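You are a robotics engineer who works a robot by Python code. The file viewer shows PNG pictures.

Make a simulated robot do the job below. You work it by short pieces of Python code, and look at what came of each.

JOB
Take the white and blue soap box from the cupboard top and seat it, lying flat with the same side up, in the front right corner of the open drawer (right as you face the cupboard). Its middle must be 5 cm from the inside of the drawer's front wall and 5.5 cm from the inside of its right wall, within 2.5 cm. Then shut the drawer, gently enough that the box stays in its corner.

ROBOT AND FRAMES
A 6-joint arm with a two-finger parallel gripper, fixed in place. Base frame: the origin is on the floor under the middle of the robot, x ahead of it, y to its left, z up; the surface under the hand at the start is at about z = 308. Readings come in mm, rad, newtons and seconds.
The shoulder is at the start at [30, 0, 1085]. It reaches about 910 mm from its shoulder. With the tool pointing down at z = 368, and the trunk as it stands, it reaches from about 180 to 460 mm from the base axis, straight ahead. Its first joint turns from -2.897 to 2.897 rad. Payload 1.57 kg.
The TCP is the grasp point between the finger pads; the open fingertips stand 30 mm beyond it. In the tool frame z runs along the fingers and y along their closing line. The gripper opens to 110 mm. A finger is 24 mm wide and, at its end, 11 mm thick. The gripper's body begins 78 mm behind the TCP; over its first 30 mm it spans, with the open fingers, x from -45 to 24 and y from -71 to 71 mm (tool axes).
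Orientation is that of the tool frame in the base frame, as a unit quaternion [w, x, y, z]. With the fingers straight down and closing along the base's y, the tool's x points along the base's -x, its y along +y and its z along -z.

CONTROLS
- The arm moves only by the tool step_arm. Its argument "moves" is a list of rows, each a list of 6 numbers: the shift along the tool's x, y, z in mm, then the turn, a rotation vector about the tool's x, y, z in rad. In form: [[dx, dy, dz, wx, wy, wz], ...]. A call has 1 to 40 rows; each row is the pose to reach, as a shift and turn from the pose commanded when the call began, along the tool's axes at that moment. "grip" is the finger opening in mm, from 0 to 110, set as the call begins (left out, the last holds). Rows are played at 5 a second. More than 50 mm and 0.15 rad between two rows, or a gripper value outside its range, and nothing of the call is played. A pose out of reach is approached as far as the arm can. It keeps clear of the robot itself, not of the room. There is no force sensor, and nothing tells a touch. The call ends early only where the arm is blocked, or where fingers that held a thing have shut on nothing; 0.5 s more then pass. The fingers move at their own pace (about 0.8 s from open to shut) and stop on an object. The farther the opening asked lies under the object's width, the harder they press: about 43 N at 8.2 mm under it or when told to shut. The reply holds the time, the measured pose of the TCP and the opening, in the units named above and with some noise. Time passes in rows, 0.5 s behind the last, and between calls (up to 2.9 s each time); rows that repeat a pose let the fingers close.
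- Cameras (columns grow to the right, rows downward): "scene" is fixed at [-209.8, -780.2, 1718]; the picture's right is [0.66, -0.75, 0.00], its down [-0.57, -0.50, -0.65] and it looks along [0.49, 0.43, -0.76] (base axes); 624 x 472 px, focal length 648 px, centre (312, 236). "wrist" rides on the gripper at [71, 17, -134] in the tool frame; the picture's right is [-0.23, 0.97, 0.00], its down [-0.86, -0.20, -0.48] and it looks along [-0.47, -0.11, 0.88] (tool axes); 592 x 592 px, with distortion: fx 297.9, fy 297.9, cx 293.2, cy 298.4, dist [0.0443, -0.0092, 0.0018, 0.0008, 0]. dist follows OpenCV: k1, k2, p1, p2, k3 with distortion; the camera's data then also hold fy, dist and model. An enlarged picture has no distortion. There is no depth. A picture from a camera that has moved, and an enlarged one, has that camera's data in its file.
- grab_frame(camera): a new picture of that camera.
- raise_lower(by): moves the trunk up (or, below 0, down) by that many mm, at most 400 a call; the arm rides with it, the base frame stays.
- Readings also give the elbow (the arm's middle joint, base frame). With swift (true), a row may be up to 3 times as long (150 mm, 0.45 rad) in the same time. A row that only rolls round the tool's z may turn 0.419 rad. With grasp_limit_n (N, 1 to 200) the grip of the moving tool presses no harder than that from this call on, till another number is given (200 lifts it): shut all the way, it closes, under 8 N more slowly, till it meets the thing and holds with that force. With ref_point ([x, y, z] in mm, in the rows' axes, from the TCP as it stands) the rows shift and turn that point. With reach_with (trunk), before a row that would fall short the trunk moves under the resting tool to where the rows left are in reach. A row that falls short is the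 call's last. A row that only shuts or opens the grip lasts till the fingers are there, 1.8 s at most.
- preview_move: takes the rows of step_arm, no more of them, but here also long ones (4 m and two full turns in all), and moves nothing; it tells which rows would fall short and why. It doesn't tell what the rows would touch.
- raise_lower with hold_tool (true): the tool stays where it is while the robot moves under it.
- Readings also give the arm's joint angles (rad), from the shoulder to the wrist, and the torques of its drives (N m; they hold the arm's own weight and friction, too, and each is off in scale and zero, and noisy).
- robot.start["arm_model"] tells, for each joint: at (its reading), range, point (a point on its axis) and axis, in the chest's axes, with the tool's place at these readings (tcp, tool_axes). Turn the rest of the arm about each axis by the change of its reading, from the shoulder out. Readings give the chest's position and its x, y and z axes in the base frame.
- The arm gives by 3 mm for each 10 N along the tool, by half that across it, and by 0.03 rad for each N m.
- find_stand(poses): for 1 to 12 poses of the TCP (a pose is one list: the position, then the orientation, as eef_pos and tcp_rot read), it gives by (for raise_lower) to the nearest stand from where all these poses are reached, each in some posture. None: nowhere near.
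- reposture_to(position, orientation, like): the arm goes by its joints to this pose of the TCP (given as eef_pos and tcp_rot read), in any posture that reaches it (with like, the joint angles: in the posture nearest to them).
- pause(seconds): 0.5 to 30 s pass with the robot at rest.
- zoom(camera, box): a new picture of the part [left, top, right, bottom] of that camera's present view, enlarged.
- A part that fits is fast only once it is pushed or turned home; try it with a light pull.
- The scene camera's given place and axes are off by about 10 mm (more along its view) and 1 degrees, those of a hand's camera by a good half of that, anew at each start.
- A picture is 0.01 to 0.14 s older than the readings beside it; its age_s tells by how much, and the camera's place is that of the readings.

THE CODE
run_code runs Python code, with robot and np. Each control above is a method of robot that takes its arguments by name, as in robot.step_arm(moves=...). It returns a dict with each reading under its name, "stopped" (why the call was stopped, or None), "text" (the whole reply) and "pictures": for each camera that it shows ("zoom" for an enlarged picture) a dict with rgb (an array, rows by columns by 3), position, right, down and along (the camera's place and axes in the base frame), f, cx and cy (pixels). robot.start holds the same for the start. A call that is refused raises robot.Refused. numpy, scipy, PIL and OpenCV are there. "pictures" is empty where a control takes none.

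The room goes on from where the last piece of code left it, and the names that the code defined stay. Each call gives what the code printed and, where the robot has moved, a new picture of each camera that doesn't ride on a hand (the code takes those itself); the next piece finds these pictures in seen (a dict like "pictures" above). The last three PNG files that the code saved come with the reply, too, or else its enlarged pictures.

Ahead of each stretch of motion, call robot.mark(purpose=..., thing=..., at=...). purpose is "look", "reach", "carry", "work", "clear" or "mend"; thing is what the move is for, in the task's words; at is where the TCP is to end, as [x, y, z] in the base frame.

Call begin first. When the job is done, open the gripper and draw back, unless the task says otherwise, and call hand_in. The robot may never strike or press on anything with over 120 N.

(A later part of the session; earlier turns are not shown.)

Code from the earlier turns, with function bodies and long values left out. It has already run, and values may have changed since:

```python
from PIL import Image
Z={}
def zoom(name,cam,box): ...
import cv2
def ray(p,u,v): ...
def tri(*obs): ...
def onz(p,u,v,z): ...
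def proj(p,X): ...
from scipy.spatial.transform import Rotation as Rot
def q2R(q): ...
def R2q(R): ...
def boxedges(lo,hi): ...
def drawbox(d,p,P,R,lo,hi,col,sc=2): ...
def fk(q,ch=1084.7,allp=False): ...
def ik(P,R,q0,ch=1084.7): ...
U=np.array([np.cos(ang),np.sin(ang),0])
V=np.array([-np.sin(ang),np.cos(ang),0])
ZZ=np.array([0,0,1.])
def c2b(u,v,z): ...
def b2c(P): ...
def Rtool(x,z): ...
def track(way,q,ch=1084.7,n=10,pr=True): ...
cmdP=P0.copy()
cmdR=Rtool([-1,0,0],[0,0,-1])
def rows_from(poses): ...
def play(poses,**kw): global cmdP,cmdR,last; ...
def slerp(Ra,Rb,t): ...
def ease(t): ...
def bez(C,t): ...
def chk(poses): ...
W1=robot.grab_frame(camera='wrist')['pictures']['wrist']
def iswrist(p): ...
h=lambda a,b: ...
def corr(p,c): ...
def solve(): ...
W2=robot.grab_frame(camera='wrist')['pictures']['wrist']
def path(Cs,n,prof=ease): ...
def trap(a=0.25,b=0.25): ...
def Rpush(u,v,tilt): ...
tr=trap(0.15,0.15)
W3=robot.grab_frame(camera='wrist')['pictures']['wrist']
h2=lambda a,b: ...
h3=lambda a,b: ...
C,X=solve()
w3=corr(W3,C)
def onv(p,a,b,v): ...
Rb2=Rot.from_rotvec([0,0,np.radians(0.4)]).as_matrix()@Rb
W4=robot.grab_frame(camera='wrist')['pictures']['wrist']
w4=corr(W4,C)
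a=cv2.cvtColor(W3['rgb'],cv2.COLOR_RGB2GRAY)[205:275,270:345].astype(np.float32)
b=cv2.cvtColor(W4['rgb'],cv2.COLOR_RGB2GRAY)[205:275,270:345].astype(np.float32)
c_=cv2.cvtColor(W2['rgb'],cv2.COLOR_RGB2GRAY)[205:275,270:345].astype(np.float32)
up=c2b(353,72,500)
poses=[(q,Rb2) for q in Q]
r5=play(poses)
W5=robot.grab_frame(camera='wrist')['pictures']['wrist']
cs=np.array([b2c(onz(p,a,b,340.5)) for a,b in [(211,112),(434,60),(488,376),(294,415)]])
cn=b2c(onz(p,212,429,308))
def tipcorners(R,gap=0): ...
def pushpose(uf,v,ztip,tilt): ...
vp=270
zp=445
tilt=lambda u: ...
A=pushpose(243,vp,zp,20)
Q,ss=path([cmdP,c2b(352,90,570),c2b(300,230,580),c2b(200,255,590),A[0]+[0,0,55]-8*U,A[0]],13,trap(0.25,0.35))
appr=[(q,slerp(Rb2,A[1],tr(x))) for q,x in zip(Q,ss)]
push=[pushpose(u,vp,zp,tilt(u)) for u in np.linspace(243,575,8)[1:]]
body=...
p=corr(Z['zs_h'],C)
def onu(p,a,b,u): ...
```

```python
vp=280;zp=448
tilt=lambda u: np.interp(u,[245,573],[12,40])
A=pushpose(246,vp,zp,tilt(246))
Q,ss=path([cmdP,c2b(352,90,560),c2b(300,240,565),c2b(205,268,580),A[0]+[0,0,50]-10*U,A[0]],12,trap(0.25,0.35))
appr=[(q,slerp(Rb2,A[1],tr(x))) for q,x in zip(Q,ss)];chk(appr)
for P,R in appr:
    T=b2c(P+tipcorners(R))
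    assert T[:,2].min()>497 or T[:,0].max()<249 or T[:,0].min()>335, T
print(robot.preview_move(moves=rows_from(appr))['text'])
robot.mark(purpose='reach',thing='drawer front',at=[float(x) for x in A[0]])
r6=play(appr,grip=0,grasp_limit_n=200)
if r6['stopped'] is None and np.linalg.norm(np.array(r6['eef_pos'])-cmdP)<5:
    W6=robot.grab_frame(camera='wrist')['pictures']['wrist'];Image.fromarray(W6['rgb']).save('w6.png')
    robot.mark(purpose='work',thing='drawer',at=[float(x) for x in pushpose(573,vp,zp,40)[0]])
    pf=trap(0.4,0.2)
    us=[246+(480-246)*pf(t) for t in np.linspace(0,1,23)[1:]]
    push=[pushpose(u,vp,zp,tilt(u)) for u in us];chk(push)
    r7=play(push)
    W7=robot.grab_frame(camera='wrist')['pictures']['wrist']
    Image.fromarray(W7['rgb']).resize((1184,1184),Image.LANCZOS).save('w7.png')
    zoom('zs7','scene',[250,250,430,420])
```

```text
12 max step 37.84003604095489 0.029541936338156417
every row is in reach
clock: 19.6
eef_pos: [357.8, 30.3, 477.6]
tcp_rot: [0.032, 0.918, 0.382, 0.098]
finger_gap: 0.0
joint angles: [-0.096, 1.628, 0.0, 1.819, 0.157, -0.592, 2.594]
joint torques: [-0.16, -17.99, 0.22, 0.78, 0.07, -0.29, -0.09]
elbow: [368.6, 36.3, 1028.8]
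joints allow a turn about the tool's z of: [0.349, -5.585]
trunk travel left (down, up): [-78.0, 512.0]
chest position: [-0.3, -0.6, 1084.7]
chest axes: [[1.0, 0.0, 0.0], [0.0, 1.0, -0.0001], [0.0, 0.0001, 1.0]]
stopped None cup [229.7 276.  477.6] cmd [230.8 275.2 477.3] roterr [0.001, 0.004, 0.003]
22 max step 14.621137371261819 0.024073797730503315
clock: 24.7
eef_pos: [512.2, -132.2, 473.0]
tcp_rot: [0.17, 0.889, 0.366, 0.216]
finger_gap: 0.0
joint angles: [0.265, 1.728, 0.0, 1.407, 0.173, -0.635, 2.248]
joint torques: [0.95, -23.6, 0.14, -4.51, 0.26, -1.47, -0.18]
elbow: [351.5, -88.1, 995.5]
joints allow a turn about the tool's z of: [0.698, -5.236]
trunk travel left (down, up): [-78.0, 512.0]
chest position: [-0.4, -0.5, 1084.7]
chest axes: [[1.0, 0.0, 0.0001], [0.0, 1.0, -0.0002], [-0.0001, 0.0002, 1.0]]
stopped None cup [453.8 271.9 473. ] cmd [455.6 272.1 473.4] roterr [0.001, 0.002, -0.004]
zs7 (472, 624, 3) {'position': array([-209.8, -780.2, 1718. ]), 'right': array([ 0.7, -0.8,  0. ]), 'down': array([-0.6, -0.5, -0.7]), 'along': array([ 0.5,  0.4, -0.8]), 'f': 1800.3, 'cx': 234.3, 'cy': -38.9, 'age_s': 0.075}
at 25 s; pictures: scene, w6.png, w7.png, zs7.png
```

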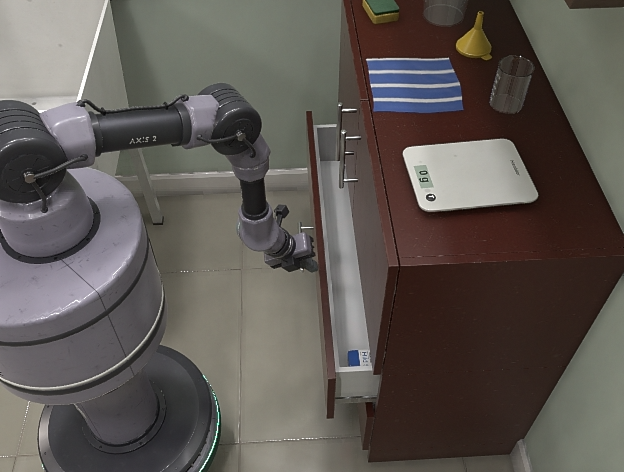

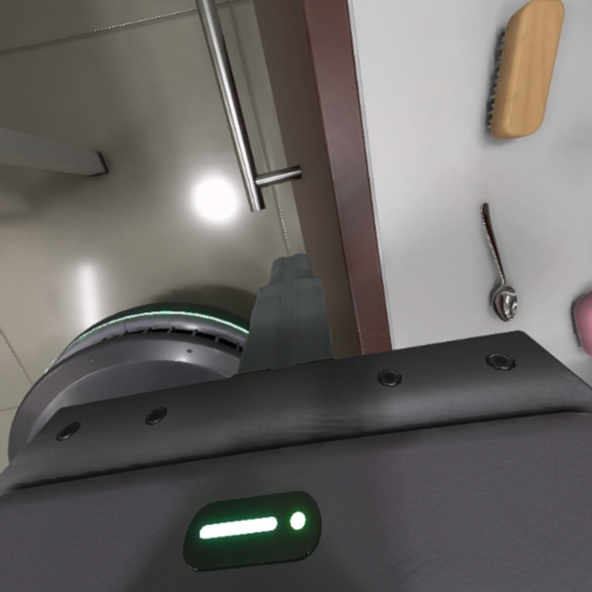

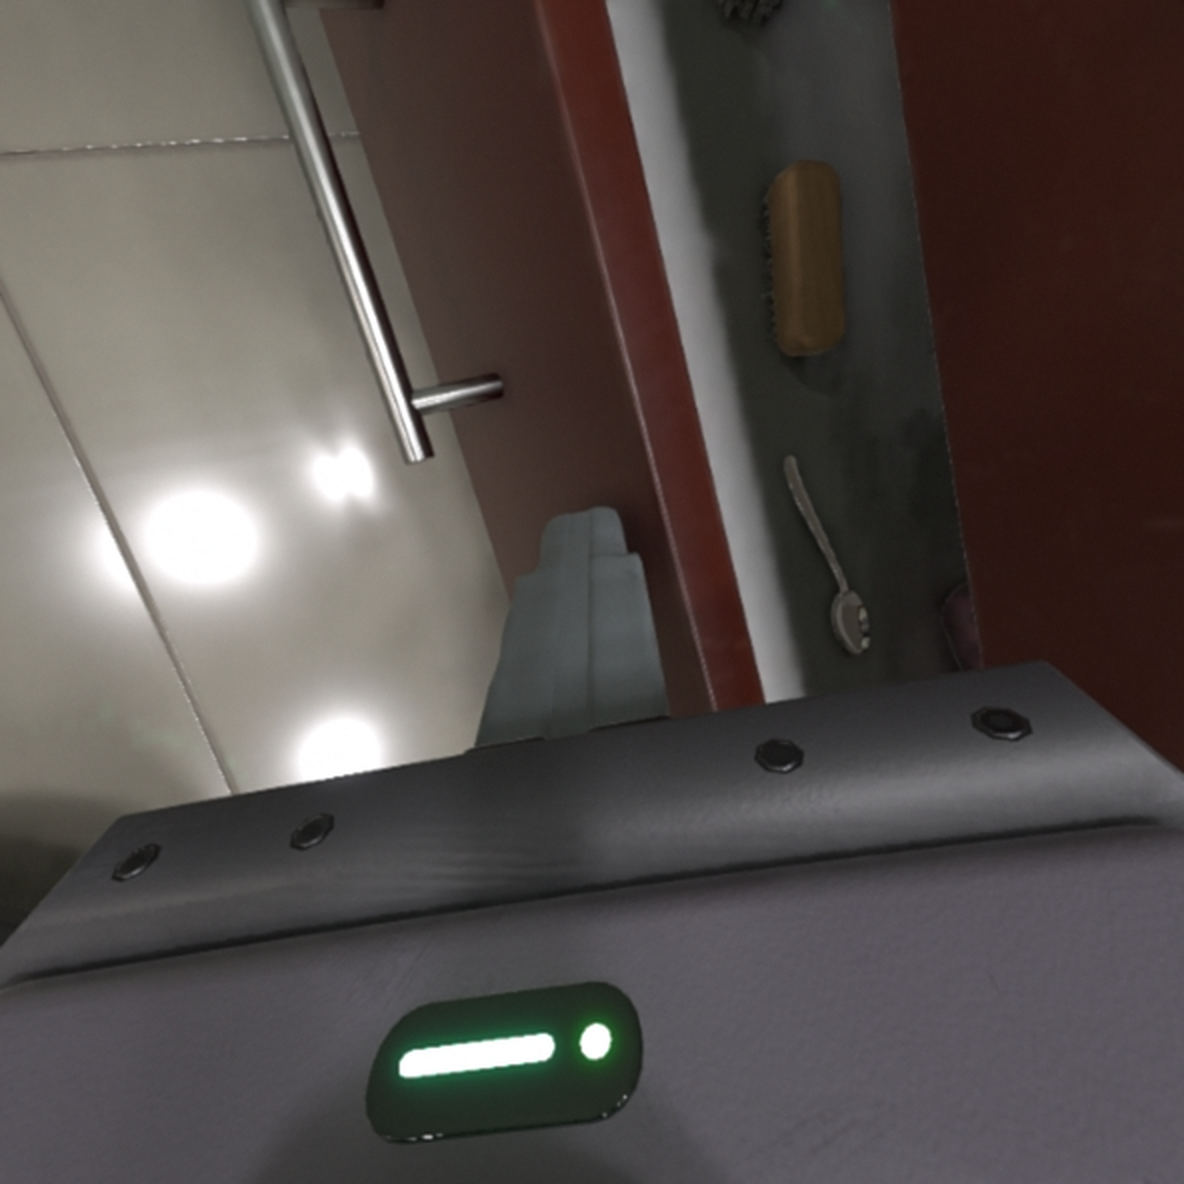

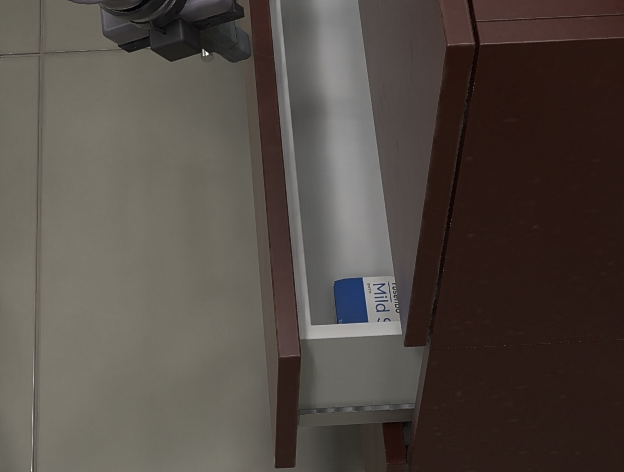

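```python
p=corr(Z['zs7'],C)
f_=b2c(onv(p,278,357,-42.5));d_=b2c(onv(p,404,347,-42.5));print('front',f_,'door',d_,'gap',d_[0]-f_[0])
print('lower drawer',b2c(onv(p,391,451,-42.5)))
c_=b2c(onz(p,311,324,447.3));b_=b2c(onz(p,334,281,340.5));print(c_,b_,b_-c_,'(was 31, 101)')
Pm=np.array(r7['eef_pos']);Rm=q2R(r7['tcp_rot']);print('tip u',b2c(Pm+tipcorners(Rm))[:,0].max())
w7=corr(W7,C)
print([b2c(onz(w7,a/2,b/2,479)) for a,b in [(537,2),(620,350),(714,705)]],[b2c(onz(w7,a/2,b/2,482)) for a,b in [(889,2),(935,350),(983,665)]])
for u in (540,576):
    P,R=pushpose(u,vp,zp,tilt(u));B=b2c(P+body@R.T);print(B[:,0].max(),B[:,1].max(),B[:,2].max())
```

```text
front [477.8 -42.5 478.7] door [573.7 -42.5 484.4] gap 95.90059779348076
lower drawer [574.8 -42.5 306. ]
[507.4   1.6 447.3] [538.7 101.7 340.5] [  31.3  100.1 -106.8] (was 31, 101)
tip u 478.1126344099984
[array([475.3, 395.5, 479. ]), array([475.1, 326.9, 479. ]), array([476.7, 234.3, 479. ])] [array([571.7, 393. , 482. ]), array([572.4, 307.7, 482. ]), array([573.5, 208.7, 482. ])]
519.7005811274272 333.5255812409903 655.936882508963
550.0085884452369 333.0418299517143 651.6675837858988
at 25 s; pictures: none, as the robot has not moved
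```

```python
robot.mark(purpose='work',thing='drawer',at=[float(x) for x in pushpose(578,vp,zp,40)[0]])
pf=trap(0.2,0.6)
us=[480+(578-480)*pf(t) for t in np.linspace(0,1,15)[1:]]
push=[pushpose(u,vp,zp,tilt(u)) for u in us];chk(push)
r8=play(push)
W8=robot.grab_frame(camera='wrist')['pictures']['wrist']
Image.fromarray(W8['rgb']).resize((1184,1184),Image.LANCZOS).save('w8.png')
zoom('zs8','scene',[320,345,430,445])
```

```text
14 max step 11.280965873058198 0.01835463458373466
clock: 27.6
eef_pos: [577.0, -198.7, 470.1]
tcp_rot: [0.229, 0.87, 0.358, 0.249]
finger_gap: 0.0
joint angles: [0.346, 1.841, 0.0, 1.073, 0.141, -0.536, 2.145]
joint torques: [5.19, -26.89, 0.1, -7.84, 1.21, -1.87, -0.19]
elbow: [331.8, -110.0, 957.3]
joints allow a turn about the tool's z of: [0.873, -5.061]
trunk travel left (down, up): [-78.0, 512.0]
chest position: [-0.8, -0.2, 1084.7]
chest axes: [[1.0, 0.0, 0.0006], [0.0, 1.0, -0.0005], [-0.0006, 0.0005, 1.0]]
stopped None cup [546.6 271.3 470.1] cmd [550.5 271.8 471. ] roterr [0.004, 0.007, -0.004]
zs8 (472, 624, 3) {'position': array([-209.8, -780.2, 1718. ]), 'right': array([ 0.7, -0.8,  0. ]), 'down': array([-0.6, -0.5, -0.7]), 'along': array([ 0.5,  0.4, -0.8]), 'f': 3060.5, 'cx': 14.6, 'cy': -514.5, 'age_s': 0.093}
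at 28 s; pictures: scene, w8.png, zs8.png
```

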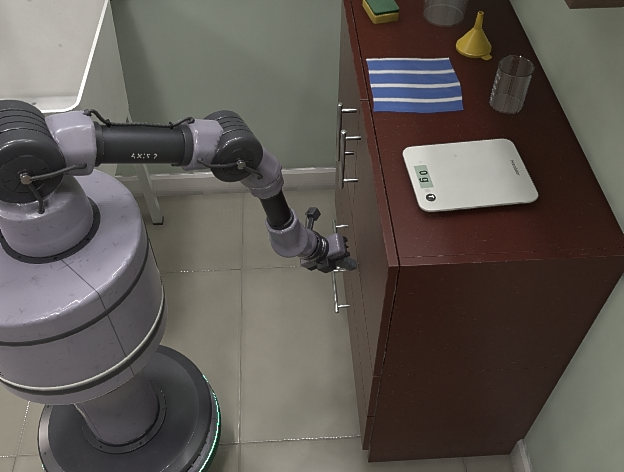

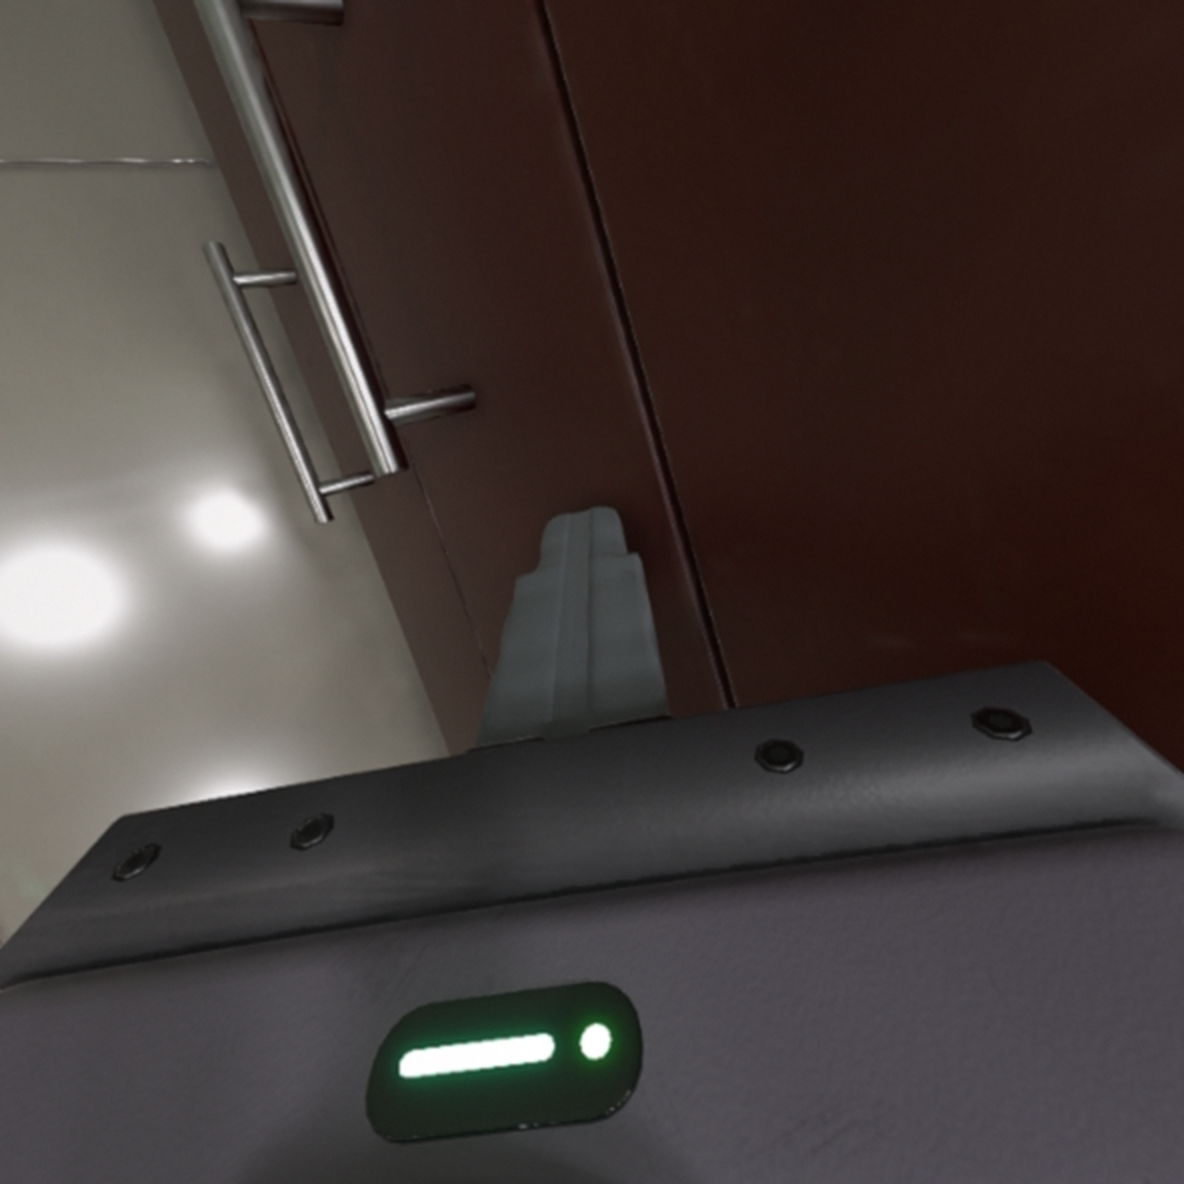

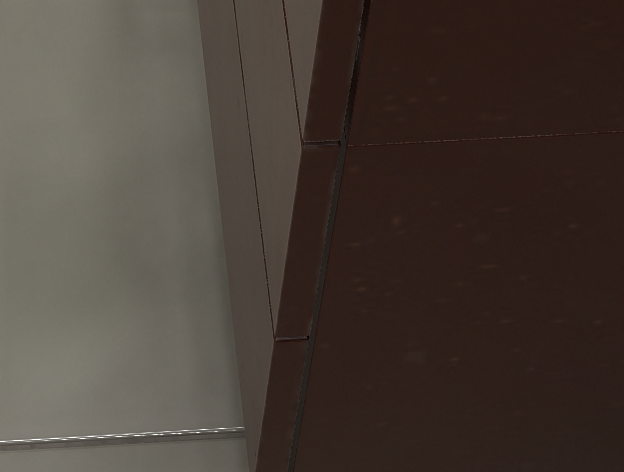

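```python
endP=cmdP-150*U-25*V+60*ZZ
endR=pushpose(430,255,zp,25)[1]
robot.mark(purpose='clear',thing='drawer',at=[float(x) for x in endP])
poses=[(cmdP+(endP-cmdP)*t,slerp(cmdR,endR,t)) for t in (0.1,0.28,0.5,0.71,0.87,0.97,1.0)];chk(poses)
r9=play(poses,grip=110)
W9=robot.grab_frame(camera='wrist')['pictures']['wrist'];Image.fromarray(W9['rgb']).save('w9.png')
zoom('zs9','scene',[320,345,430,445])
```

```text
7 max step 35.96512199339795 0.05847563529105742
clock: 29.4
eef_pos: [456.4, -110.9, 530.2]
tcp_rot: [0.134, 0.902, 0.373, 0.173]
finger_gap: 110.2
joint angles: [0.251, 1.511, 0.0, 1.77, 0.183, -0.672, 2.269]
joint torques: [-0.77, -19.75, 0.05, -0.86, -0.1, -0.36, -0.08]
elbow: [361.4, -85.4, 1070.3]
joints allow a turn about the tool's z of: [0.698, -5.236]
trunk travel left (down, up): [-78.0, 512.0]
chest position: [-0.3, -0.8, 1084.7]
chest axes: [[1.0, 0.0, 0.0], [0.0, 1.0, 0.0002], [0.0, -0.0002, 1.0]]
stopped None cup [399.4 247.1 530.2] cmd [400.5 246.8 531. ] roterr [-0.001, -0.005, -0.001]
zs9 (472, 624, 3) {'position': array([-209.8, -780.2, 1718. ]), 'right': array([ 0.7, -0.8,  0. ]), 'down': array([-0.6, -0.5, -0.7]), 'along': array([ 0.5,  0.4, -0.8]), 'f': 3060.5, 'cx': 14.6, 'cy': -514.5, 'age_s': 0.093}
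at 29 s; pictures: scene, w9.png, zs9.png
```

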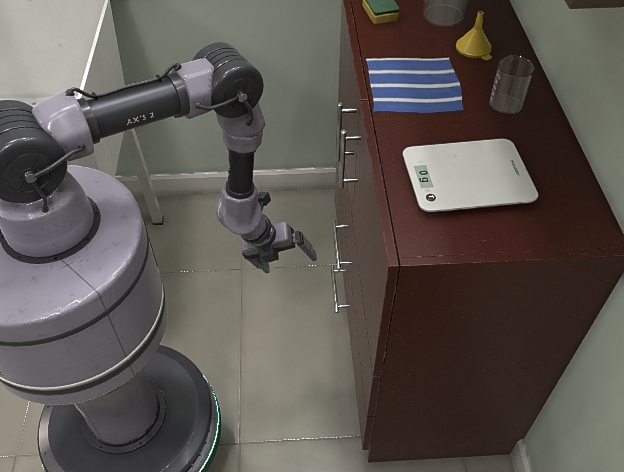

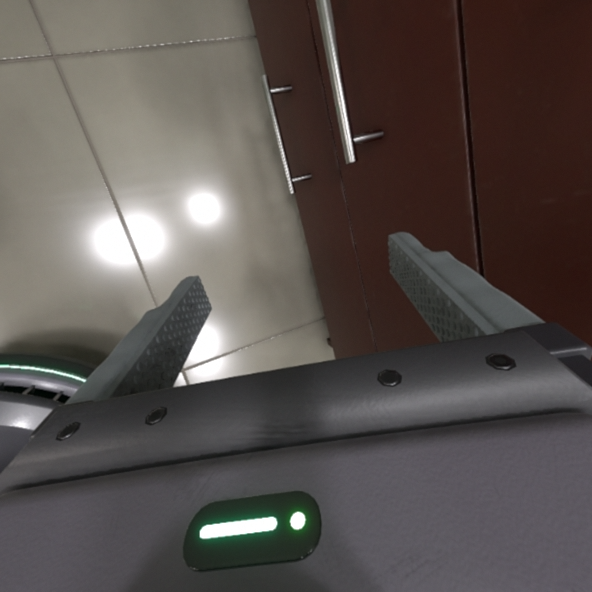

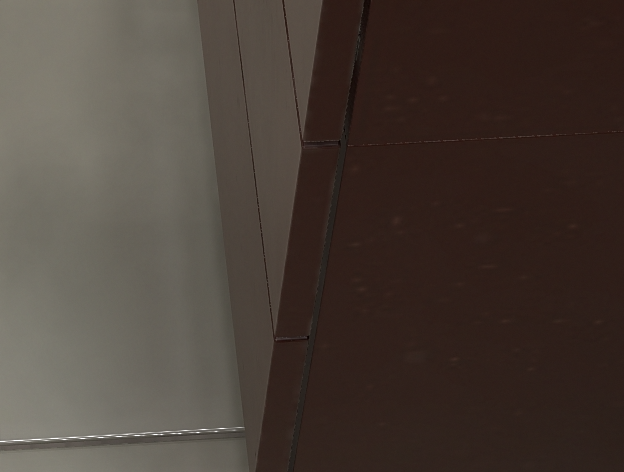

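Request:
hand_in()

```text
Handed in.
```

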